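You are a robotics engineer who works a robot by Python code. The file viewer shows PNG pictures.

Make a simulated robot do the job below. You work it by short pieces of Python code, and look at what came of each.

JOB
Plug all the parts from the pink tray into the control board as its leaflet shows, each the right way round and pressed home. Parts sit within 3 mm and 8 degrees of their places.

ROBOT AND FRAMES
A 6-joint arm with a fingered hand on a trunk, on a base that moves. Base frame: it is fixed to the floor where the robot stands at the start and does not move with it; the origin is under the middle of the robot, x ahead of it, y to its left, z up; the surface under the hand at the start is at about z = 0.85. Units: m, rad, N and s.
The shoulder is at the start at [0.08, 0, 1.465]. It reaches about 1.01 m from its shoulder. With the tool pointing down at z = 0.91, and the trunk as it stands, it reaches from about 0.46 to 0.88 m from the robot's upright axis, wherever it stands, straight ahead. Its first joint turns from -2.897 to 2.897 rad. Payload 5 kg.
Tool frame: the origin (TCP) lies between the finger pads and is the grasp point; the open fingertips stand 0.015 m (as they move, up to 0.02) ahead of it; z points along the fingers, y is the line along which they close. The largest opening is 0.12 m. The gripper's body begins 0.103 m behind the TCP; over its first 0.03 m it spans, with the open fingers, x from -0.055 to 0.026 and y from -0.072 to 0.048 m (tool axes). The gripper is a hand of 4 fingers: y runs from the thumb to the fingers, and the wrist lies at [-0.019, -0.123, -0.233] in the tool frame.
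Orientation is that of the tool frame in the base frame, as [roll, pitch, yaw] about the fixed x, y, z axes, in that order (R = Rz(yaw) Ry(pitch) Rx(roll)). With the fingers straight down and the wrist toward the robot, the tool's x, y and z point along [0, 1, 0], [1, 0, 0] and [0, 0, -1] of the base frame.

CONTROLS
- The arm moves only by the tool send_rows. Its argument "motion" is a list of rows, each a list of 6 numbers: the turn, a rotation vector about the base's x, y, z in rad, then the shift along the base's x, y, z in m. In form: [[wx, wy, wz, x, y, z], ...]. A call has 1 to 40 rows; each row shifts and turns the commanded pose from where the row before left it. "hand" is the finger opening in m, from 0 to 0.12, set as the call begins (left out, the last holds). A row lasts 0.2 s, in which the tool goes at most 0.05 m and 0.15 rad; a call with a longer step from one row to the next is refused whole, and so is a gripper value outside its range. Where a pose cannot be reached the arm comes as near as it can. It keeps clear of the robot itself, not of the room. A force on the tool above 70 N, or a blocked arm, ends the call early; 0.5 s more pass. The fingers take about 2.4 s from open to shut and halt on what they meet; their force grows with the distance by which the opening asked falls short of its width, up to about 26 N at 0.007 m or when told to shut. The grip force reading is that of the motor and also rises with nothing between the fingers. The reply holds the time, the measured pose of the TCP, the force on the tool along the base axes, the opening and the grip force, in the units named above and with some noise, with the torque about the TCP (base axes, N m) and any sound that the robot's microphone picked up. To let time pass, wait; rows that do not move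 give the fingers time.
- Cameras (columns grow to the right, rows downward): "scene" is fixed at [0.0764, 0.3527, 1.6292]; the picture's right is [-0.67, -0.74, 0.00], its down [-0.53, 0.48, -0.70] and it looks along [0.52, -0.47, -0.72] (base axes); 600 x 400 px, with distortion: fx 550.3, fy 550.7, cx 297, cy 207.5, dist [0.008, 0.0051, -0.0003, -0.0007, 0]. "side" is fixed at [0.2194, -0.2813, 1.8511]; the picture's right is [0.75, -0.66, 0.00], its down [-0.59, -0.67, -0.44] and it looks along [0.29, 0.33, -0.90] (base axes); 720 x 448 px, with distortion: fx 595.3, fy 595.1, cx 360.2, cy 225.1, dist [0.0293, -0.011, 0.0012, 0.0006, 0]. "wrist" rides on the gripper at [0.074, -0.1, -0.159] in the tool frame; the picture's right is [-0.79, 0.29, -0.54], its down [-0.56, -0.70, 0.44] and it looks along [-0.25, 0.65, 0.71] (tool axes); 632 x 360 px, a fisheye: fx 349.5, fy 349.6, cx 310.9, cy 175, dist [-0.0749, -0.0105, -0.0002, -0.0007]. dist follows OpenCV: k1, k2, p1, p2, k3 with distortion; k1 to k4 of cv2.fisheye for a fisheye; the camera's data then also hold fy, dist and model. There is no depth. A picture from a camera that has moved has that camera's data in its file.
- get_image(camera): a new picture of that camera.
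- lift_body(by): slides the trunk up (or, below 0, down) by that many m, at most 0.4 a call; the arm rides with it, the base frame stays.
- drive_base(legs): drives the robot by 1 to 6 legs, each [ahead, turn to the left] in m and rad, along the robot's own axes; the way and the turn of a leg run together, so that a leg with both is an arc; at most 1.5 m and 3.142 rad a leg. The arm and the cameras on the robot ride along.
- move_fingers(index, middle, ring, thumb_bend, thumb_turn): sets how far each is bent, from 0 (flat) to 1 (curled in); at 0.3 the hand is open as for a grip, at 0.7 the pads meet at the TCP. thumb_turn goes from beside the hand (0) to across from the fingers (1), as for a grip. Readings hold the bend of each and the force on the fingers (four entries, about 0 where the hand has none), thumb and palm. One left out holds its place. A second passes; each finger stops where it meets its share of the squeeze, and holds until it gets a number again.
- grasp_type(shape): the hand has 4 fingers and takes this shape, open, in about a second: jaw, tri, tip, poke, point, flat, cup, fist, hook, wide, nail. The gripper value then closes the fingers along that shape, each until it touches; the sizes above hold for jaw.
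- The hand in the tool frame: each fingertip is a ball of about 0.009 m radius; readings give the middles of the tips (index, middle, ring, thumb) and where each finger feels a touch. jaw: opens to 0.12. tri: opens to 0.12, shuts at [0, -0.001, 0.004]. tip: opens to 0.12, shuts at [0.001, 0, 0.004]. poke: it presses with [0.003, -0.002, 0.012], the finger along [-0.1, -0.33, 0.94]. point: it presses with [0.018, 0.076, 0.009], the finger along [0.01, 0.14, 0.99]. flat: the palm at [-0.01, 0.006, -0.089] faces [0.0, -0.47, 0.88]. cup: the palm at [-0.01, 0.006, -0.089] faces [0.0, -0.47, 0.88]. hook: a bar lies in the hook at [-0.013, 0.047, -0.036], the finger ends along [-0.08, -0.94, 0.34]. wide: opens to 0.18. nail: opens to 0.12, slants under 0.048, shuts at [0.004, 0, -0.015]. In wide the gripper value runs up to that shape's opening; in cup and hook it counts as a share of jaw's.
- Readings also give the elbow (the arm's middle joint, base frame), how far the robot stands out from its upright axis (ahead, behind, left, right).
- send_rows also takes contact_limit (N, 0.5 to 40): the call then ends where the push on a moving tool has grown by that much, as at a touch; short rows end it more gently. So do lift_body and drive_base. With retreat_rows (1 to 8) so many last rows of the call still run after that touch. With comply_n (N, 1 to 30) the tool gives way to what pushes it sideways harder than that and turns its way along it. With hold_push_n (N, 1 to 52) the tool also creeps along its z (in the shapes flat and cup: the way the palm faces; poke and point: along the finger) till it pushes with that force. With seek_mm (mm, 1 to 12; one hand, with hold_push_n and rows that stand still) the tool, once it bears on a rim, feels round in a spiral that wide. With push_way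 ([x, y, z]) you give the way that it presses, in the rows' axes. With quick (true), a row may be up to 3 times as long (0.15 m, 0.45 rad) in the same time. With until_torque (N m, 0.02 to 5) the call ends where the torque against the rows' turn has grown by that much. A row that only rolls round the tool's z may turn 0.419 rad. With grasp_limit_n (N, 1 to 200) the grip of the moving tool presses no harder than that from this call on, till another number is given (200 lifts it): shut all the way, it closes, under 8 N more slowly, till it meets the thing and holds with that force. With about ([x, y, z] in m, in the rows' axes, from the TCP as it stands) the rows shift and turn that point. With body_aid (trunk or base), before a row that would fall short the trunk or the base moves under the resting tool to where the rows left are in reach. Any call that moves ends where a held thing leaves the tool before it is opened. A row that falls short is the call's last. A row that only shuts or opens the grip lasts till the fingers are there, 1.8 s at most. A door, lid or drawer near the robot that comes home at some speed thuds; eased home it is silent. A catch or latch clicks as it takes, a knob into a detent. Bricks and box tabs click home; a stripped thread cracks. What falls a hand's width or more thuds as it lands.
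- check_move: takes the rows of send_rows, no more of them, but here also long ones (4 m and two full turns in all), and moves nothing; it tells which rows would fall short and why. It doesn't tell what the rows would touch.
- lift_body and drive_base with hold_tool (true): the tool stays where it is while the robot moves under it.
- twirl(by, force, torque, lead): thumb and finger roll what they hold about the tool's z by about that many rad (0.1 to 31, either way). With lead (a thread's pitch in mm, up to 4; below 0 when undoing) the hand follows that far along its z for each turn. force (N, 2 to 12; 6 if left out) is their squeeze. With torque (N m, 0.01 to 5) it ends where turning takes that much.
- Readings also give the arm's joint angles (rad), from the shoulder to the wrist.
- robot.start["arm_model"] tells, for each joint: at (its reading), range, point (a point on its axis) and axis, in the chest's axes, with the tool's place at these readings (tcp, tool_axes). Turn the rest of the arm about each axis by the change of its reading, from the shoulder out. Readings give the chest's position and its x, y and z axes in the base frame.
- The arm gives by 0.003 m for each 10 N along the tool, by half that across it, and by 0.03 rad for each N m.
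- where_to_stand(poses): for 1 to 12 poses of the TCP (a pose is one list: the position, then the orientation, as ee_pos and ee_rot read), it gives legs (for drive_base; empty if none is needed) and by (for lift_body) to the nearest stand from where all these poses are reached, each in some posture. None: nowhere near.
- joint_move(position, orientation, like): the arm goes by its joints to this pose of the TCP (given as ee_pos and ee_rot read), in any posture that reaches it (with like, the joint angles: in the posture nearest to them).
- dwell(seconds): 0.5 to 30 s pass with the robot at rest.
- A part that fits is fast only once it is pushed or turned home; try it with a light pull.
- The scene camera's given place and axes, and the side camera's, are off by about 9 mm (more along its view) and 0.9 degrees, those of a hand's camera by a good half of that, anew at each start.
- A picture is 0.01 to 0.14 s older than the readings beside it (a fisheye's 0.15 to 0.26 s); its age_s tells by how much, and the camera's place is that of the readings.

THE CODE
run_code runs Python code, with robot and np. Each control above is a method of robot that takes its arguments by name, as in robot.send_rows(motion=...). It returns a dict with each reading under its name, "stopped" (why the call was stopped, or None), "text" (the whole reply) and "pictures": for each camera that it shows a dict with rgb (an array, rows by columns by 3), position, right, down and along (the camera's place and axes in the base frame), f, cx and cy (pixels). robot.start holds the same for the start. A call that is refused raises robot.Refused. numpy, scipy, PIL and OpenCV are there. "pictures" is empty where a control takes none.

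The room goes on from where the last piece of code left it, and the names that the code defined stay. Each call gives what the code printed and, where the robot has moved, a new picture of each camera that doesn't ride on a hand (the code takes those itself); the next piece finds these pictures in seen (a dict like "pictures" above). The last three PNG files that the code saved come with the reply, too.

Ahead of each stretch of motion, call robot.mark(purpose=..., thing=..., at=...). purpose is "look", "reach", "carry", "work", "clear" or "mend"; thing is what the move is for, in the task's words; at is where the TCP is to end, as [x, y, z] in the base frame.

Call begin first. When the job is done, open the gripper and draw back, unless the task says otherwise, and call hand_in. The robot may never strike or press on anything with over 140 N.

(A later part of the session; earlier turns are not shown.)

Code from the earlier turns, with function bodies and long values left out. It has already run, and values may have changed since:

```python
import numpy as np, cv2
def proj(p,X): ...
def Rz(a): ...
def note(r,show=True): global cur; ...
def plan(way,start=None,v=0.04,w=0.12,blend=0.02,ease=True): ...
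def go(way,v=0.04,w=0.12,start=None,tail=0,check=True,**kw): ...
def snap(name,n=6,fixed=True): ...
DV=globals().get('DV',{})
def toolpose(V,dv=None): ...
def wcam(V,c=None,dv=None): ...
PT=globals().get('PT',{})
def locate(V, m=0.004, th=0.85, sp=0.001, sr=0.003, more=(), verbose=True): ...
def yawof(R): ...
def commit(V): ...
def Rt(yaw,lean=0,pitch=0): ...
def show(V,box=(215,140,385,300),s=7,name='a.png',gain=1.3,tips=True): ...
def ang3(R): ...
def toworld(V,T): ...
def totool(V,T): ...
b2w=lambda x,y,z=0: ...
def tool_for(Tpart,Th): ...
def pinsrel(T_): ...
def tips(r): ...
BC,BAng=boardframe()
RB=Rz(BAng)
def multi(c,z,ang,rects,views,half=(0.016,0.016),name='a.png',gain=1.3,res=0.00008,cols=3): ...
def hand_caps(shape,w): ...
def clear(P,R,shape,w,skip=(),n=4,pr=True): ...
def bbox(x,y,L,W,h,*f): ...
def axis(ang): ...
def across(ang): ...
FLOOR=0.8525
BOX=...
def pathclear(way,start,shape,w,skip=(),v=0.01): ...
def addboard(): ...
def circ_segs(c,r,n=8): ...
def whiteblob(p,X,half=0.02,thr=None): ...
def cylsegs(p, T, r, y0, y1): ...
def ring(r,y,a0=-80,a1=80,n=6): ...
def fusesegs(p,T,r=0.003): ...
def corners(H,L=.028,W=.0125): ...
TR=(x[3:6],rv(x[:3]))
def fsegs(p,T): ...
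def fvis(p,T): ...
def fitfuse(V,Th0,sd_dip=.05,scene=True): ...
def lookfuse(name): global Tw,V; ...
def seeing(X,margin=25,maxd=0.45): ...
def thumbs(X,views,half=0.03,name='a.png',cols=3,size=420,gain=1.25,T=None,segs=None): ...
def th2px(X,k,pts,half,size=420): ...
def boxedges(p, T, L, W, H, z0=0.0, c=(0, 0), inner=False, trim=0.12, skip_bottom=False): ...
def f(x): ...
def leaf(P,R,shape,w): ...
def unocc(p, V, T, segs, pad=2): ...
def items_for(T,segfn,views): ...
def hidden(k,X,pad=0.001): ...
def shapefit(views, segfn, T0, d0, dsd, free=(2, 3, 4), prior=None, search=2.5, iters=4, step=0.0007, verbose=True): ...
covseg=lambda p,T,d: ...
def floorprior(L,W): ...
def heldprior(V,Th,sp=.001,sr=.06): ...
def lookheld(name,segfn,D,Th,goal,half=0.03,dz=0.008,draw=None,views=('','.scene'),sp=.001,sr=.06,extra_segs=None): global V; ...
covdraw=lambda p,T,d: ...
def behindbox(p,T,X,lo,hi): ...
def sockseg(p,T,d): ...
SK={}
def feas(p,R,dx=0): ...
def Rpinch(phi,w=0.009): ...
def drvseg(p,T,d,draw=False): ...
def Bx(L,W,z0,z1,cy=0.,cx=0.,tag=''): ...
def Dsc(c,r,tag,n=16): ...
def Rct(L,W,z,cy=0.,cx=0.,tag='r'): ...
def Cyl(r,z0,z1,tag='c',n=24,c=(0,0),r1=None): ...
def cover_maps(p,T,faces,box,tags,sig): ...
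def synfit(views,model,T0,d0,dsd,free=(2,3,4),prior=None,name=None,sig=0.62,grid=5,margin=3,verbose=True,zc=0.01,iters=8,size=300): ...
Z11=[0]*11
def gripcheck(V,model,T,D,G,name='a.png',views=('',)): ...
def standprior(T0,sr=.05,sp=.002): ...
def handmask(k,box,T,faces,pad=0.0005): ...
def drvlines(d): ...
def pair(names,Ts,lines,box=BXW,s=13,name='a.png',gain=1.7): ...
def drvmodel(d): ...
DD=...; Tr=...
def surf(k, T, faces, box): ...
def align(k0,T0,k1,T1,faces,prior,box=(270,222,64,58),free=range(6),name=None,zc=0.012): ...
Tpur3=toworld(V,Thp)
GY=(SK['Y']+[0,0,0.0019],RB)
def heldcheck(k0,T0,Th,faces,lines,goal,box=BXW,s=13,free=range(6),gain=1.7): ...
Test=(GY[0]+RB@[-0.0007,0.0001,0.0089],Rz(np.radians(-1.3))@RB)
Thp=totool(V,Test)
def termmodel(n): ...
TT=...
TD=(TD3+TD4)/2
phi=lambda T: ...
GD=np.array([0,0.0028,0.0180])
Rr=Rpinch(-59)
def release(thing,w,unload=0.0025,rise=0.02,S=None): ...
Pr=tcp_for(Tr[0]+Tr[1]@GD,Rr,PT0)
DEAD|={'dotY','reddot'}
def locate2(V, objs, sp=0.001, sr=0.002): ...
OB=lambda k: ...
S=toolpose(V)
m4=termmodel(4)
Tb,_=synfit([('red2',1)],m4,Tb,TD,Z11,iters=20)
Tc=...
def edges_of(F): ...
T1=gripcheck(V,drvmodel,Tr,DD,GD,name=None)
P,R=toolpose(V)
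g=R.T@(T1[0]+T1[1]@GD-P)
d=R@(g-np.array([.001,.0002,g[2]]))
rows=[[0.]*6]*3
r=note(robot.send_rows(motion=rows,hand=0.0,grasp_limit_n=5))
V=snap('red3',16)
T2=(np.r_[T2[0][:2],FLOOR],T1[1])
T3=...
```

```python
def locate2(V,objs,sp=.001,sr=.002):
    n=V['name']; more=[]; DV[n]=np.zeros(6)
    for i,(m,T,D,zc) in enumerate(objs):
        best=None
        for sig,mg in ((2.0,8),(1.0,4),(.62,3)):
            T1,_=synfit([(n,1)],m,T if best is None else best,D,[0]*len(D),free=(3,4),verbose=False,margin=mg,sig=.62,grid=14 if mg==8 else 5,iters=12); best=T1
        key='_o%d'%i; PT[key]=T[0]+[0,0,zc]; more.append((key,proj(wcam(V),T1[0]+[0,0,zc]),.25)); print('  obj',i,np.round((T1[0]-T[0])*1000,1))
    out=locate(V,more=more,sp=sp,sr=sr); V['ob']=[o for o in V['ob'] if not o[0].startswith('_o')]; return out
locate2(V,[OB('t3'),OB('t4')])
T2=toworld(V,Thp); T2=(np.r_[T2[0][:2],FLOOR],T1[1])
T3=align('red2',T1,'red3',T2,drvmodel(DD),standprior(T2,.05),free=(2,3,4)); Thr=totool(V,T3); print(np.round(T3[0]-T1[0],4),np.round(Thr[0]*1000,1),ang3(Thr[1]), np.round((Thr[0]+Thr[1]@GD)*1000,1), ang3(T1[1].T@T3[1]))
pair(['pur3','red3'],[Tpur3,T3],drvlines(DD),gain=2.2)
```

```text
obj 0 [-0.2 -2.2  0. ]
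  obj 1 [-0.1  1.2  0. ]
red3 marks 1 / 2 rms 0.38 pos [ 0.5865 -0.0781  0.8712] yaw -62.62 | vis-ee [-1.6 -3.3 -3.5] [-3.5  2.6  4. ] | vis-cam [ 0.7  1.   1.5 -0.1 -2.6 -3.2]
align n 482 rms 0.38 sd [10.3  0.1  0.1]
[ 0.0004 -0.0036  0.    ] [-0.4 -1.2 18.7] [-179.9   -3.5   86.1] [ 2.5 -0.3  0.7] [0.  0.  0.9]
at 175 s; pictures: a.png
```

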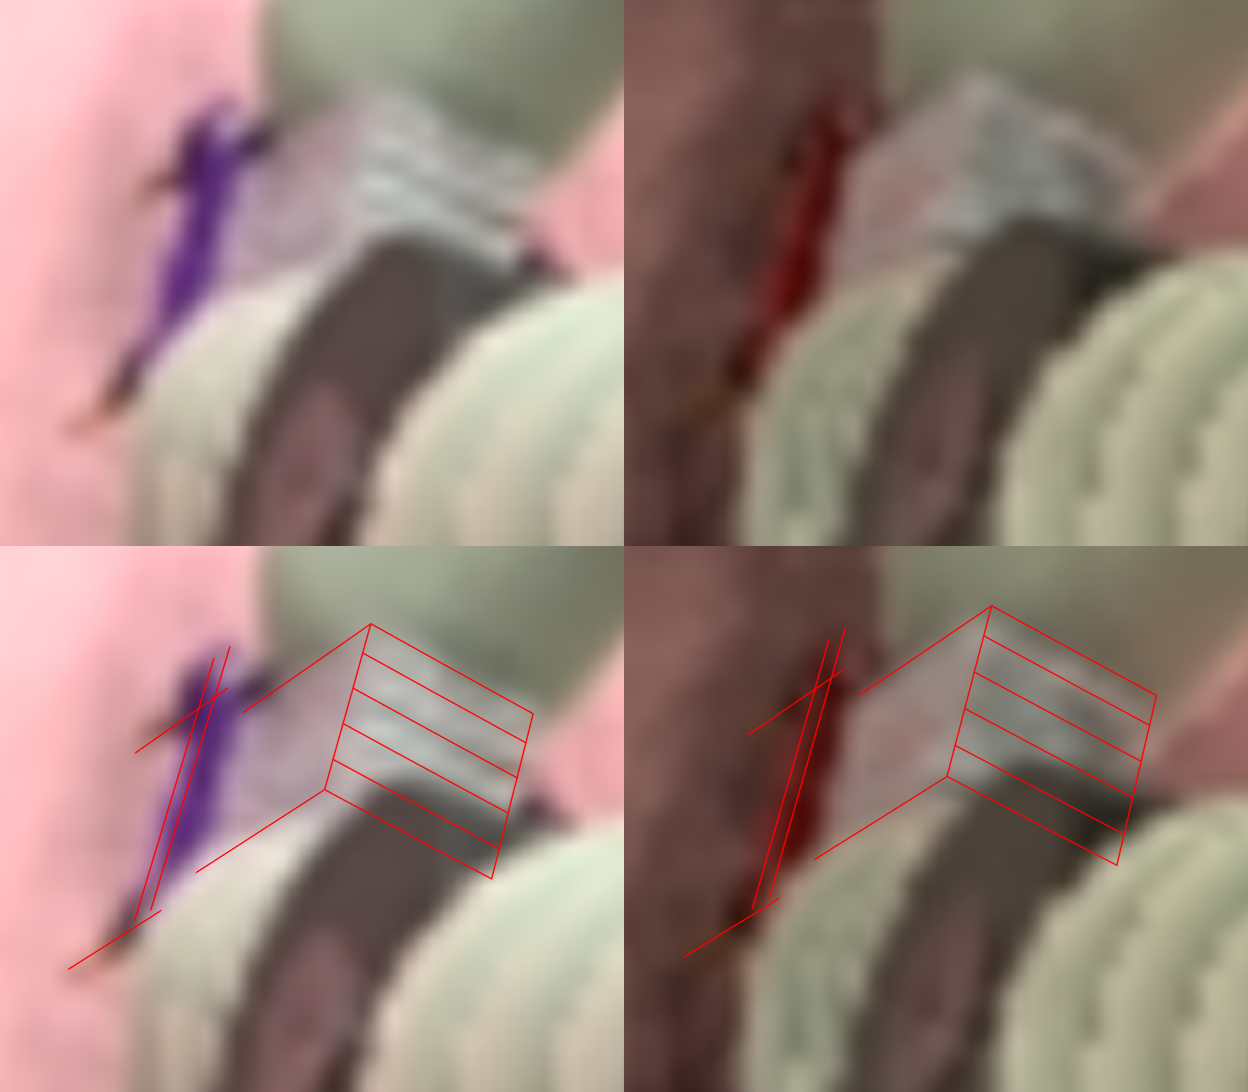

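```python
DV['red3']=DV['red2'].copy(); Tb,_=synfit([('red3',1)],termmodel(3),TT['t3'],TD,Z11,free=(3,4)); Tc,_=synfit([('red3',1)],m4,TT['t4'],TD,Z11,free=(3,4))
dd=(TT['t3'][0]-Tb[0]+TT['t4'][0]-Tc[0])/2; print(TT['t3'][0]-Tb[0],TT['t4'][0]-Tc[0]); DV['red3'][3:]+=dd; print(toolpose(V)[0])
T2=toworld(V,Thp); T2=(np.r_[T2[0][:2],FLOOR],T1[1])
T3=align('red2',T1,'red3',T2,drvmodel(DD),standprior(T2,.05),free=(2,3,4)); Thr=totool(V,T3); print(np.round(T3[0]-T1[0],4),np.round(Thr[0]*1000,1),ang3(Thr[1]), np.round((Thr[0]+Thr[1]@GD)*1000,1), ang3(T1[1].T@T3[1]), 'purple was',np.round(Thp[0]*1000,1),ang3(Thp[1]))
Tred3=T3
for k in ('red','red_hs'): BOX.pop(k,None)
GX=(SK['X']+[0,0,0.0019],RB)
Pg,Rg=tool_for((GX[0]+[0,0,0.0090],RB),Thr); print(Pg,yawof(Rg),ang3(Rg))
clear(Pg-[0,0,0.009],Rg,'tip',0.009,n=6); clear(Pg-[0,0,0.009],Rg,'tip',0.016,n=6)
S=toolpose(V)
way=[(S[0]+[0,0,0.010],S[1]),(S[0]+[0,0,0.026],S[1]),(S[0]+[-0.012,0.03,0.05],Rt(-54)),(Pg+[0.008,-0.03,0.022],Rg),(Pg+[0.0,-0.003,0.012],Rg),(Pg,Rg)]
pathclear(way,S,'tip',0.009)
```

```text
syn [ 0.6267 -0.08    0.8525] [  0.    0.  163.3] d  sd [0. 0.] [('red3', 5.0)]
syn [ 0.5824 -0.0371  0.8525] [   0.     0.  -100.4] d  sd [0. 0.] [('red3', 4.1)]
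[-0.0003  0.0005  0.    ] [-0.0002  0.0007  0.    ]
[ 0.5869 -0.0739  0.8735]
align n 474 rms 0.38 sd [10.2  0.1  0.1]
[ 0.0007 -0.0011  0.    ] [-1.3  0.1 21.1] [-180.    -3.6   86.2] [1.6 1.  3.1] [0.  0.  0.7] purple was [-1.7  0.3 21.9] [179.4  -3.8  88.8]
[0.4967 0.1971 0.9027] -3.337190046283089 [176.4  -0.2  86.7]
[(-0.2, 's_capX', 'inail'), (2.0, 's_X', 'thumb'), (6.2, 'board', 'tnail'), (10.3, 's_mcu', 'thumb'), (13.2, 's_usb', 'thumb'), (14.9, 's_t2', 'index')]
[(0.0, 's_capX', 'inail'), (3.9, 's_X', 'thumb'), (6.0, 'board', 'tnail'), (7.1, 's_mcu', 'thumb'), (10.1, 's_usb', 'thumb'), (12.0, 's_t2', 'index')]
path: least room at [0.4967 0.1971 0.9027] [(8.8, 's_capX', 'inail'), (10.1, 's_X', 'tnail')]
at 175 s; pictures: none, as the robot has not moved
```

```python
robot.mark(purpose='carry',thing='red driver',at=[float(x) for x in Pg-[0,0,0.009]])
r=go(way,v=0.026,w=0.11,start=S,tail=4); tips(r)
V=snap('red4',16); locate(V); print('aim',Pg)
Tw=toworld(V,Thr); print('if unmoved: part-goal mm',np.round(RB.T@(Tw[0]-GX[0])*1000,1),ang3(RB.T@Tw[1]))
pair(['red3','red4'],[Tred3,Tw],drvlines(DD),gain=2.2)
pair(['pur4','red4'],[Test,Tw],drvlines(DD),gain=1.8,name='b.png')
thumbs(GY[0]+[0,0,.012],['red1.scene','red1.side'],0.025,'c.png',T=GY,segs=drvlines(DD),cols=2,size=500)
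```

```text
t 178.8 stop None pos [0.4964, 0.1965, 0.9033] rot [3.08, -0.003, 1.511] F [0.2, -0.1, -0.2] M [-0.02, -0.02, 0.0] open 0.0061 grip 5.4 ff [4.0, 0.0, 0.1, 0.0, 4.1, 0.0]
   tips [0.0024, 0.0122, 0.0049] [-0.0001, -0.012, 0.0023] touch [[0.0018, 0.0054, 0.0051], None, None, [0.0008, -0.0035, 0.0052]] mean [0.0, -0.1, 0.06] heard None
red4 marks 10 / 10 rms 0.12 pos [0.4944 0.1962 0.9026] yaw -3.38 | vis-ee [-2.  -0.3 -0.7] [-1.1  2.2  0.9] | vis-cam [ 1.1  0.  -0.9  0.3 -0.4 -1.1]
aim [0.4967 0.1971 0.9027]
if unmoved: part-goal mm [-2.4 -0.8  9. ] [-0.1  0.2 -0. ]
at 179 s; pictures: scene, side, a.png, b.png, c.png
```

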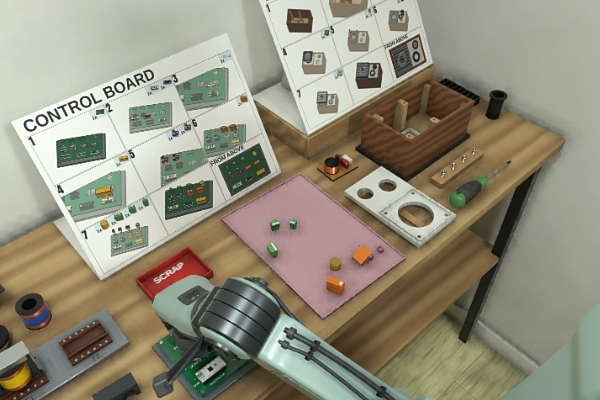

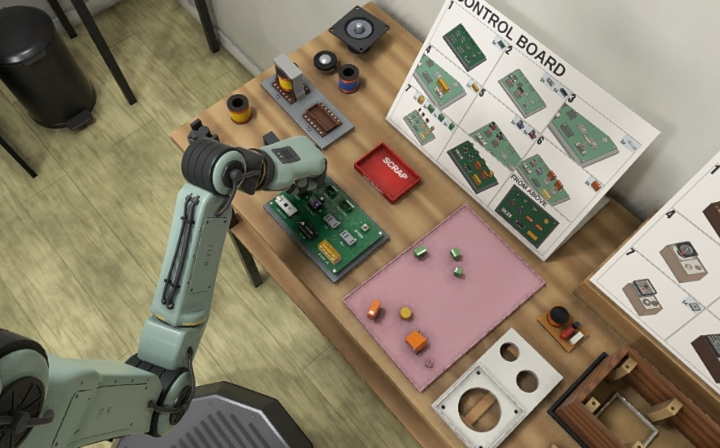

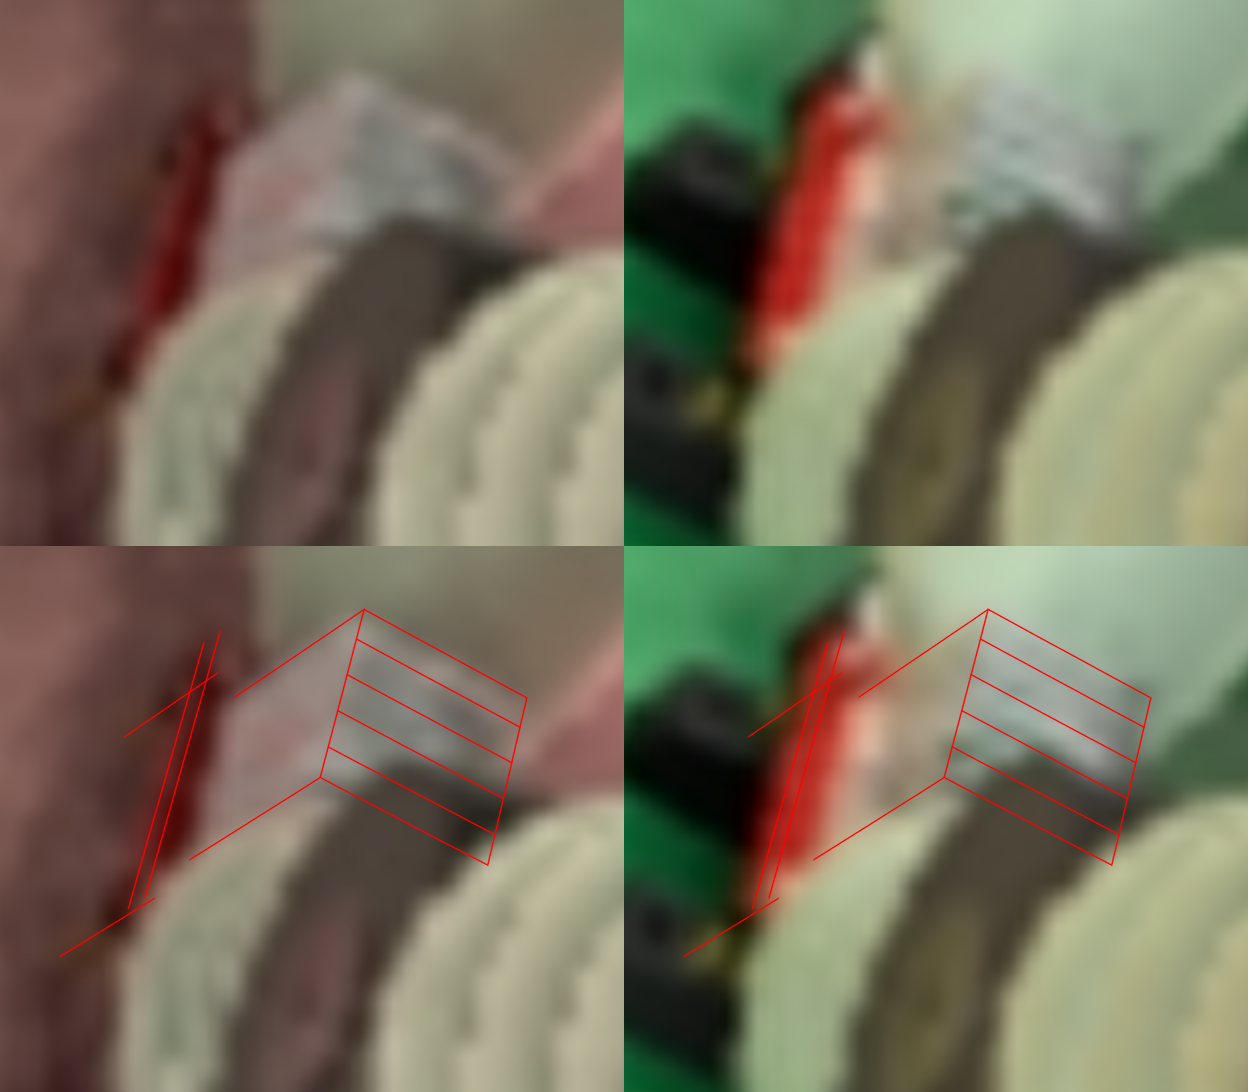

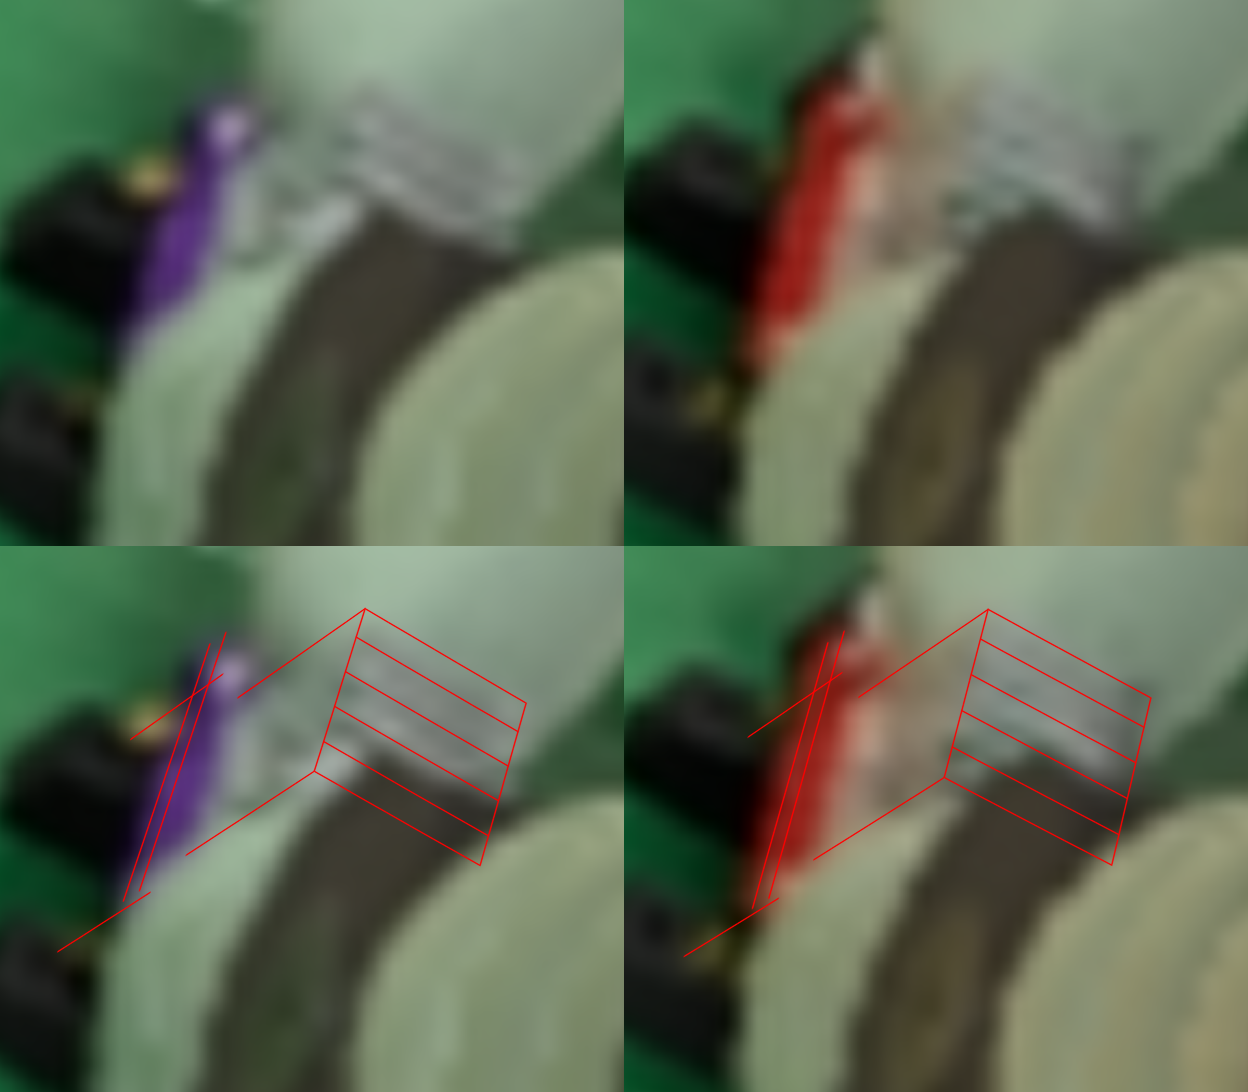

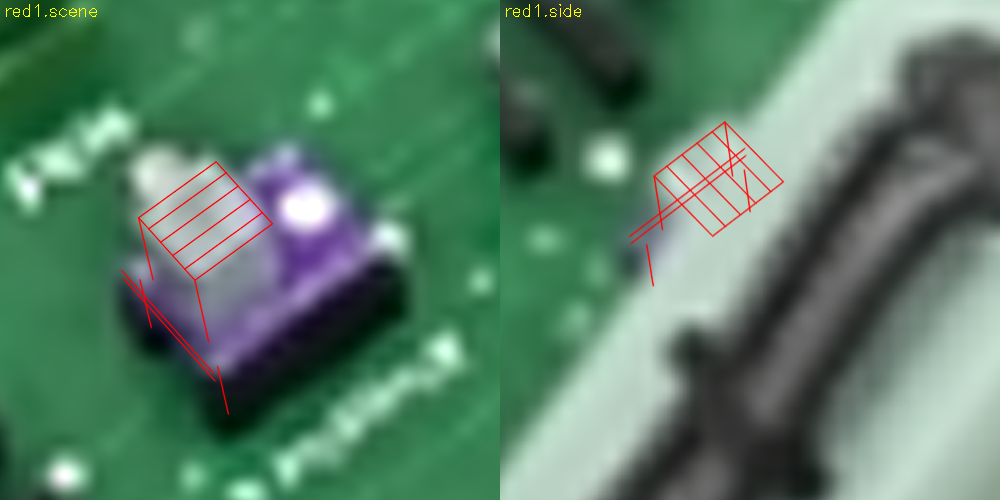

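```python
commit(V); P,R=toolpose(V)
Pg,Rg=tool_for((GX[0]+[0.0002,0,0.0082],RB),Thr)
rows=plan([(Pg,Rg)],(P,R))+[[0.]*6]+[[0,0,0,0,0,-0.001]]*9+[[0.]*6]*3
r=note(robot.send_rows(motion=rows,contact_limit=3)); tips(r)
V=snap('red5',16); locate(V)
Tw=toworld(V,Thr); print('if unmoved: part-goal mm',np.round(RB.T@(Tw[0]-GX[0])*1000,1),ang3(RB.T@Tw[1]))
pair(['pur5','red5'],[GY,GX],drvlines(DD))
```

```text
t 181.0 stop stopped in row 9: the force on the tool changed by as much as was asked; the commanded pose now lies on the row's line, as far along as the tool got pos [0.4999, 0.1963, 0.8977] rot [3.08, -0.003, 1.511] F [-0.8, -0.4, -0.7] M [0.06, 0.03, 0.03] open 0.0058 grip 5.3 ff [3.8, 0.0, 0.0, 0.0, 5.0, 0.1]
   tips [0.0016, 0.0119, 0.0048] [0.0001, -0.0112, 0.0045] touch [[0.0022, 0.0053, 0.0056], None, None, [0.0009, -0.0056, 0.0061]] mean None heard None
red5 marks 9 / 9 rms 0.10 pos [0.4977 0.197  0.8969] yaw -3.36 | vis-ee [-2.2  0.7 -0.8] [-2.7  0.7  1.1] | vis-cam [ 1.3  0.1 -1.6 -0.7  0.8 -1.2]
if unmoved: part-goal mm [ 0.9 -0.2  3.3] [-0.2  0.1 -0. ]
at 181 s; pictures: scene, side, a.png
```

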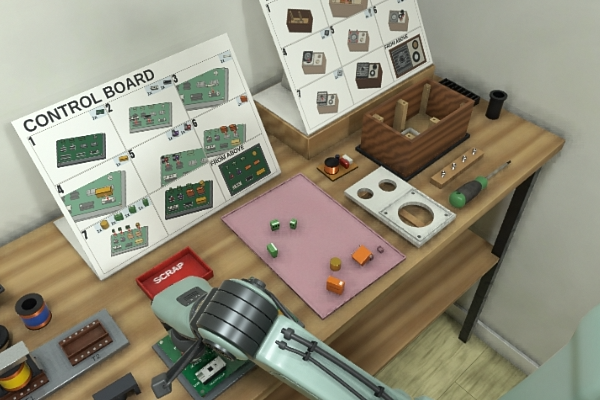

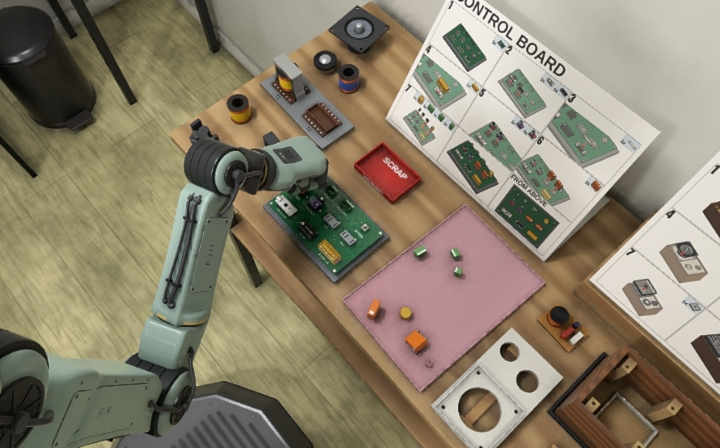

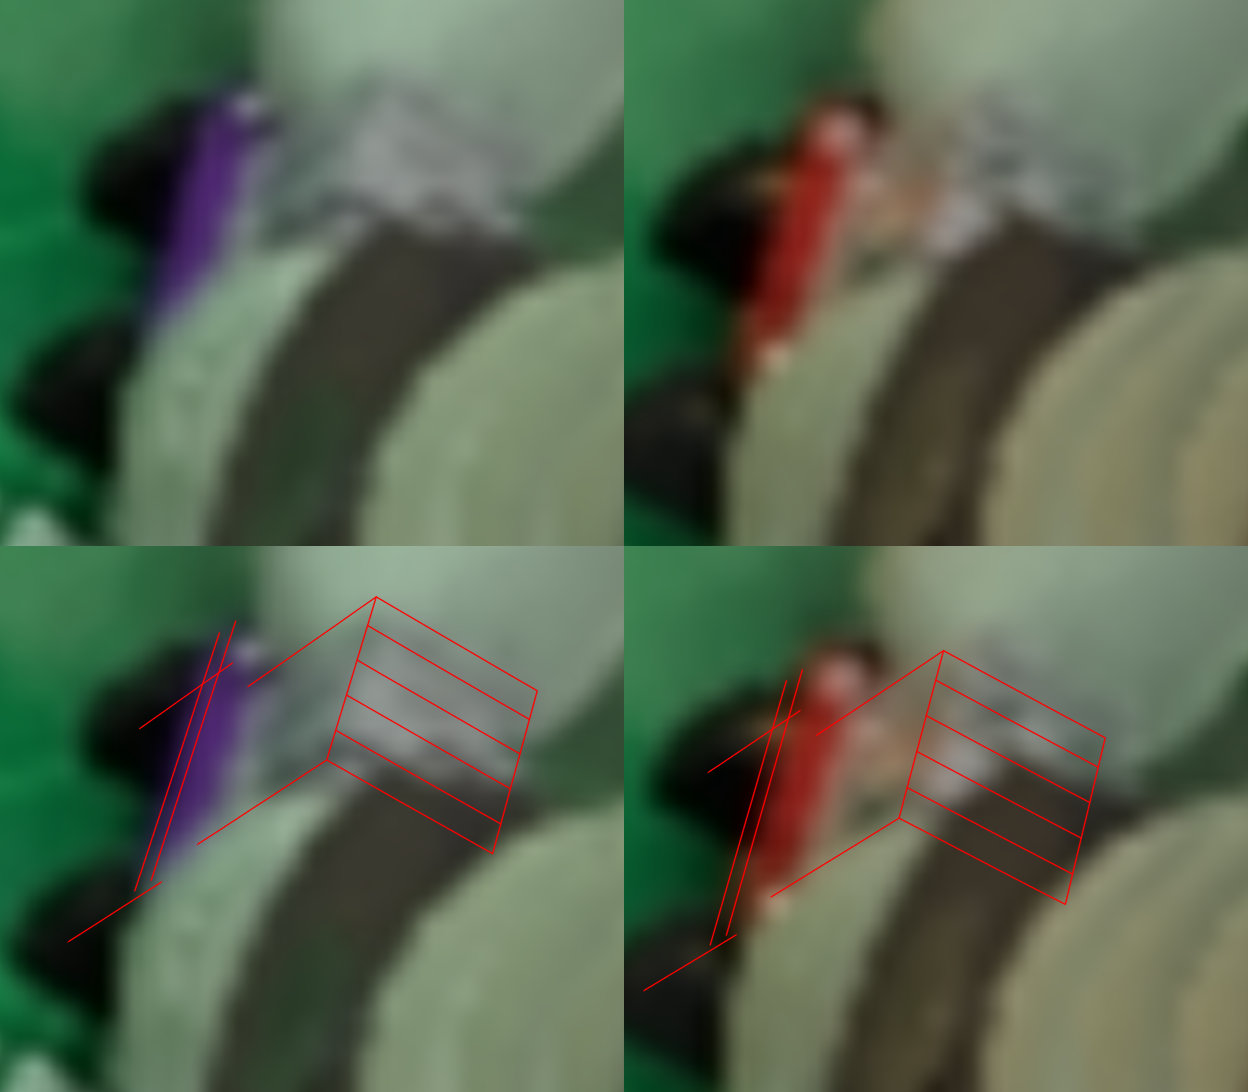

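```python
robot.mark(purpose='work',thing='red driver',at=[float(x) for x in toolpose(V)[0]-[0.0008,0,0.004]])
r=note(robot.send_rows(motion=[[0,0,0,-0.0008,0,-0.0005]]+[[0,0,0,0,0,-0.001]]*7+[[0.]*6]*2,hand=0.0,grasp_limit_n=12,contact_limit=12)); tips(r)
V=snap('red6',16); locate(V)
Tw=toworld(V,Thr); print('if unmoved: part-goal mm',np.round(RB.T@(Tw[0]-GX[0])*1000,1),ang3(RB.T@Tw[1]))
pair(['pur6','red6'],[GY,GX],drvlines(DD))
```

```text
t 183.2 stop None pos [0.4981, 0.198, 0.8958] rot [3.081, -0.001, 1.509] F [-2.9, -2.5, 6.2] M [-0.04, 0.03, -0.05] open 0.0066 grip 12.0 ff [10.9, 0.1, 0.0, 0.1, 14.4, 0.0]
   tips [0.0023, 0.0115, 0.0032] [0.0002, -0.0122, 0.0025] touch [[0.0015, 0.0055, 0.0038], None, None, [0.0004, -0.005, 0.0051]] mean [-2.26, -2.31, 6.01] heard snap
red6 marks 9 / 9 rms 0.12 pos [0.4972 0.1975 0.8936] yaw -3.43 | vis-ee [-0.9 -0.5 -2.2] [ 0.9 -2.   2.1] | vis-cam [ 0.2 -0.1 -0.1 -0.5  0.4 -0.6]
if unmoved: part-goal mm [ 0.5  0.4 -0.1] [-0.1 -0.  -0.1]
at 183 s; pictures: scene, side, a.png
```

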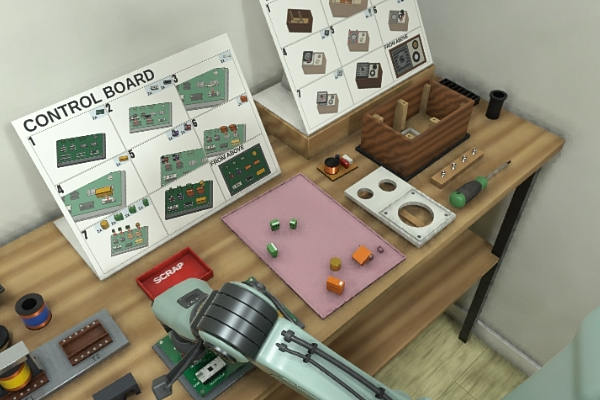

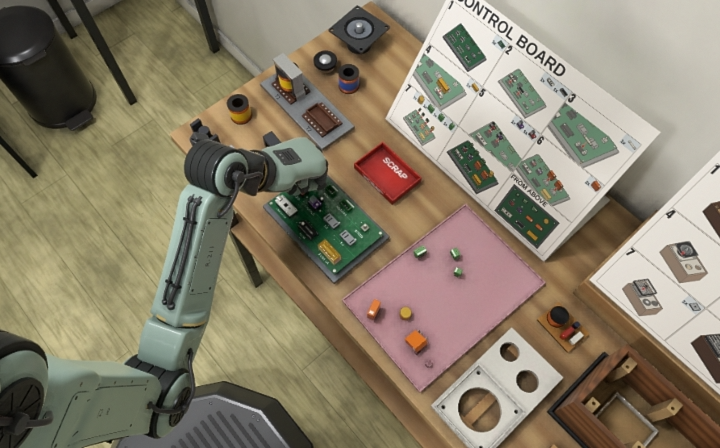

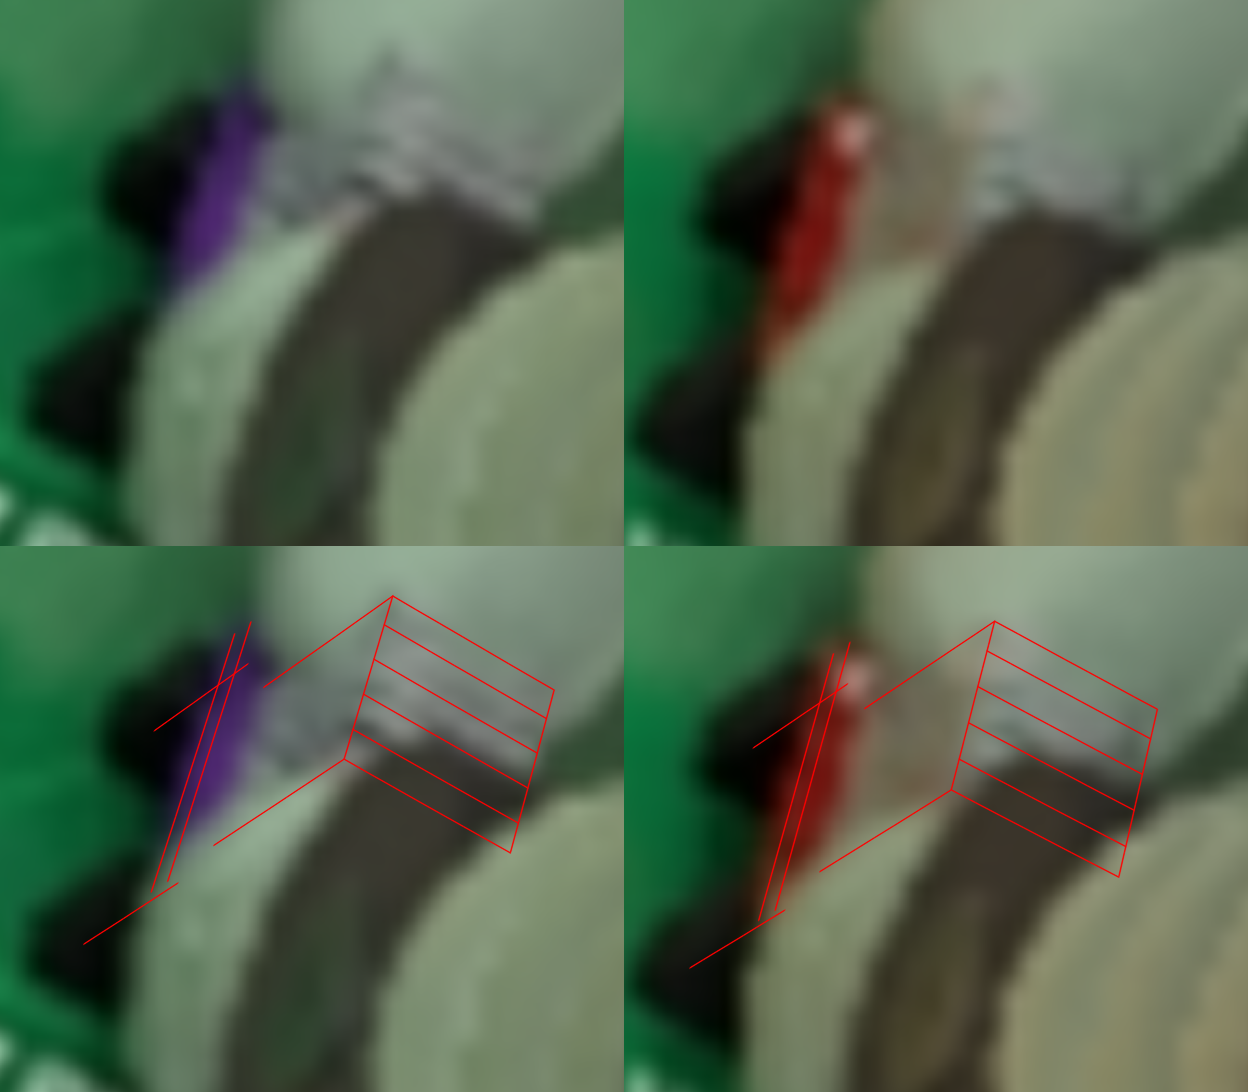

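```python
BOX['s_X']=bbox(0.0032,0.070,0.0215,0.0165,0.0127); BOX['s_Xhs']=bbox(0.0032,0.074,0.009,0.009,0.0235); DEAD|={'dotX'}
XA=np.array([0.468,-0.149,0.866]); XB=np.array([0.4466,-0.0628,0.872])
print([s[:2] for s in seeing(XA,20,0.36) if s[0][:3] in('fus','cov','pur','red','air')]); print([s[:2] for s in seeing(XB,20,0.3)])
thumbs(XA,['fuse5','pur1','pur2','red1','red6.scene','red6.side'],0.03,'a.png',gain=1.4)
thumbs(XB,['fuse1','fuse3','pur1','nail29','red6.scene','red6.side'],0.03,'b.png',gain=1.4)
multi(b2w(0.0032,-0.0376),BC[2]+0.0079,np.degrees(BAng),[(0.029,0.0145,0,0.02255),(0.029,0.0145,0,-0.02255)],['in2b','air1','nail29','cov4'],half=(0.016,0.044),name='c.png',res=0.000135,gain=1.4,cols=2)
```

```text
[('fuse1', 0.233), ('fuse2', 0.187), ('fuse3', 0.19), ('fuse4', 0.19), ('fuse5', 0.208), ('pur1', 0.243), ('pur2', 0.219), ('pur3', 0.219)]
[('in2', 0.23), ('in2b', 0.229), ('mcu_pre', 0.185), ('mcu_grip', 0.186), ('mcu_up', 0.207), ('mcu_pre2', 0.189), ('mcu_t2', 0.189), ('mcu_t3', 0.193), ('mcu_t4', 0.191), ('mcu_t5', 0.19), ('nail29', 0.218), ('mcu_n1', 0.163), ('mcu_n2', 0.163), ('mcu_n3', 0.167), ('mcu_n4', 0.167), ('fuse1', 0.214), ('fuse2', 0.176), ('fuse3', 0.173), ('fuse4', 0.173), ('fuse5', 0.196), ('pur1', 0.296)]
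at 183 s; pictures: a.png, b.png, c.png
```

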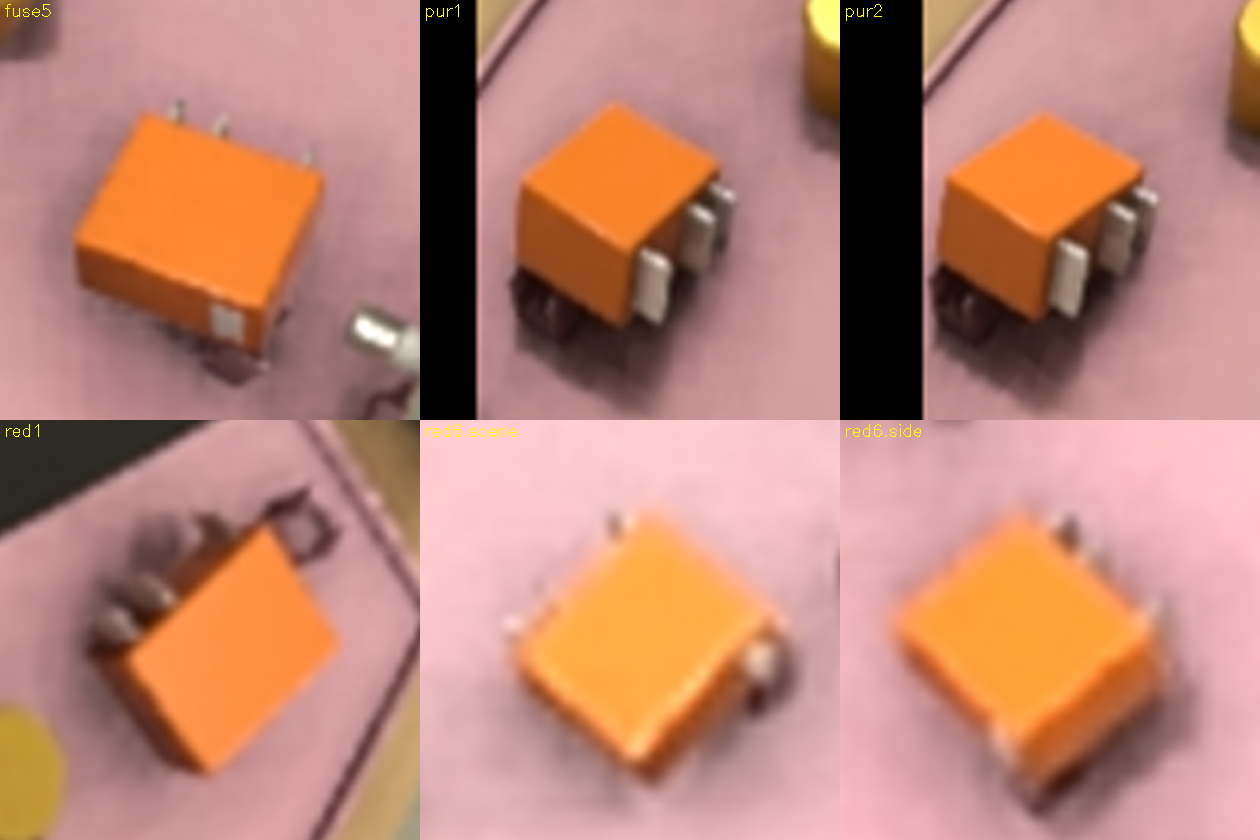

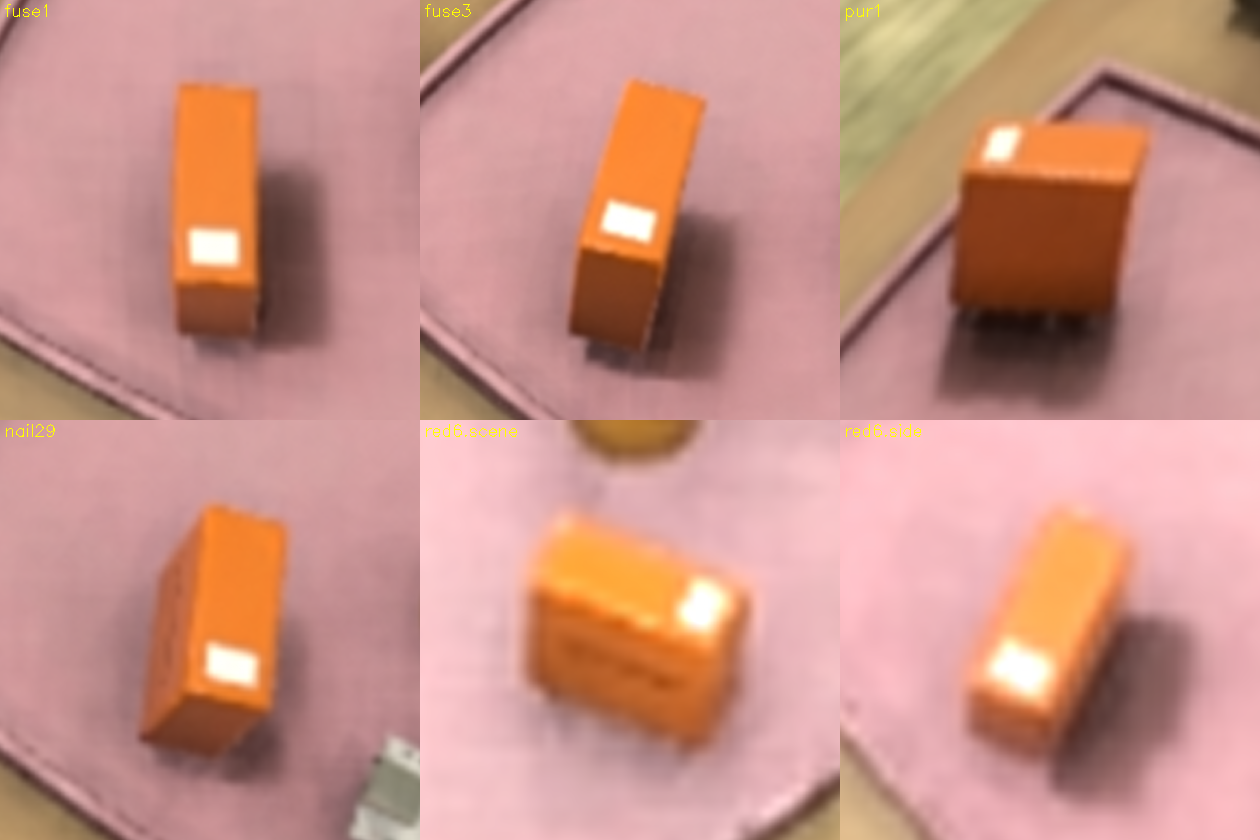

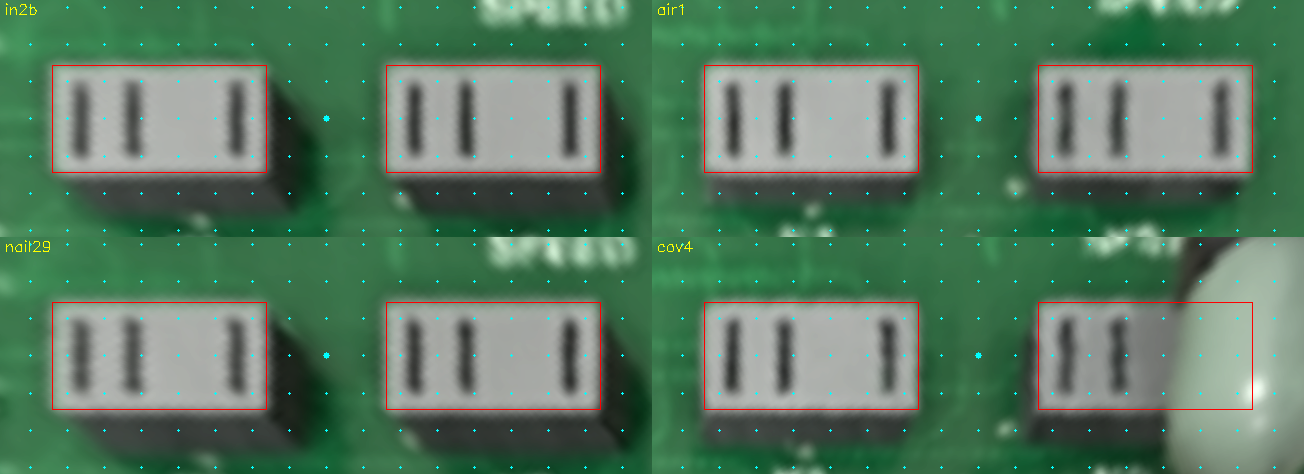

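```python
def relmodel(d):
    L,W,H,hb,wb,ym=d; F=[]
    for j,y in enumerate((.0105,.0035,-.0105)): F+=Bx(.0012,wb,0,hb,y,0,'p')[:5]
    B=Bx(L,W,hb,H,tag='b')
    return [B[4]]+F+B[:4]+[B[5]]+Rct(.005,.0075,H,ym,0,'mark')
RD=np.array([.028,.0125,.0313,.006,.0085,-.0095])
TB=(np.array([0.4466,-0.0628,FLOOR]),Rz(np.radians(-67)))
TB,RD=synfit([('fuse1',1),('fuse3',1),('pur1',1),('nail29',1),('in2b',1),('fuse5',1),('red6.scene',.5),('red6.side',.5)],relmodel,TB,RD,[.001,.001,.002,.002,.001,.001],iters=12,name='a.png')
TA=(TR[0]-TR[1]@[0,0,RD[2]],TR[1])
TA,_=synfit([('fuse5',1),('pur1',1),('pur2',1),('red1',1),('red6.scene',.5),('red6.side',.5)],relmodel,TA,RD,[0]*6,free=range(6),iters=20,margin=5)
TA,RD2=synfit([('fuse5',1),('pur1',1),('pur2',1),('red1',1),('red6.scene',.5),('red6.side',.5)],relmodel,TA,RD,[0,0,0,.001,.001,0],free=range(6),iters=20,name='b.png')
print(TA[1]); K=np.array([(sx*RD[1]/2,sy*RD[0]/2,z) for z in (RD[2],RD[3]) for sx in(1,-1) for sy in(1,-1)]); print(K@TA[1].T+TA[0])
```

```text
syn [ 0.4461 -0.0633  0.8525] [  0.    0.  -66.8] d [27.5 11.6 30.7 11.6  6.3 -8.7] sd [1.3 0.  0.  0.  0.  0.  0.1 0.2 0. ] [('fuse1', 4.5), ('fuse3', 5.5), ('pur1', 6.2), ('nail29', 4.9), ('in2b', 5.4), ('fuse5', 4.9), ('red6.scene', 7.9), ('red6.side', 7.5)]
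syn [ 0.4834 -0.15    0.8639] [-87.1 -64.4  85.4] d  sd [1.7 2.  1.2 0.  0.  0. ] [('fuse5', 5.4), ('pur1', 11.9), ('pur2', 13.1), ('red6.scene', 7.8), ('red6.side', 7.1)]
syn [ 0.4833 -0.1502  0.8652] [-92.  -65.2  89.7] d [27.5 11.6 30.7  6.2  8.4 -8.7] sd [1.4 1.9 1.1 0.  0.  0.  0.  0.1] [('fuse5', 4.2), ('pur1', 8.0), ('pur2', 8.7), ('red6.scene', 8.4), ('red6.side', 6.7)]
[[ 0.0025  0.0397 -0.9992]
 [ 0.42    0.9068  0.0371]
 [ 0.9075 -0.4197 -0.0144]]
[[ 0.4532 -0.1341  0.8642]
 [ 0.4521 -0.1591  0.8758]
 [ 0.4532 -0.139   0.8537]
 [ 0.4521 -0.1639  0.8653]
 [ 0.4723 -0.1348  0.8645]
 [ 0.4712 -0.1598  0.876 ]
 [ 0.4723 -0.1397  0.854 ]
 [ 0.4712 -0.1646  0.8656]]
at 183 s; pictures: a.png, b.png
```

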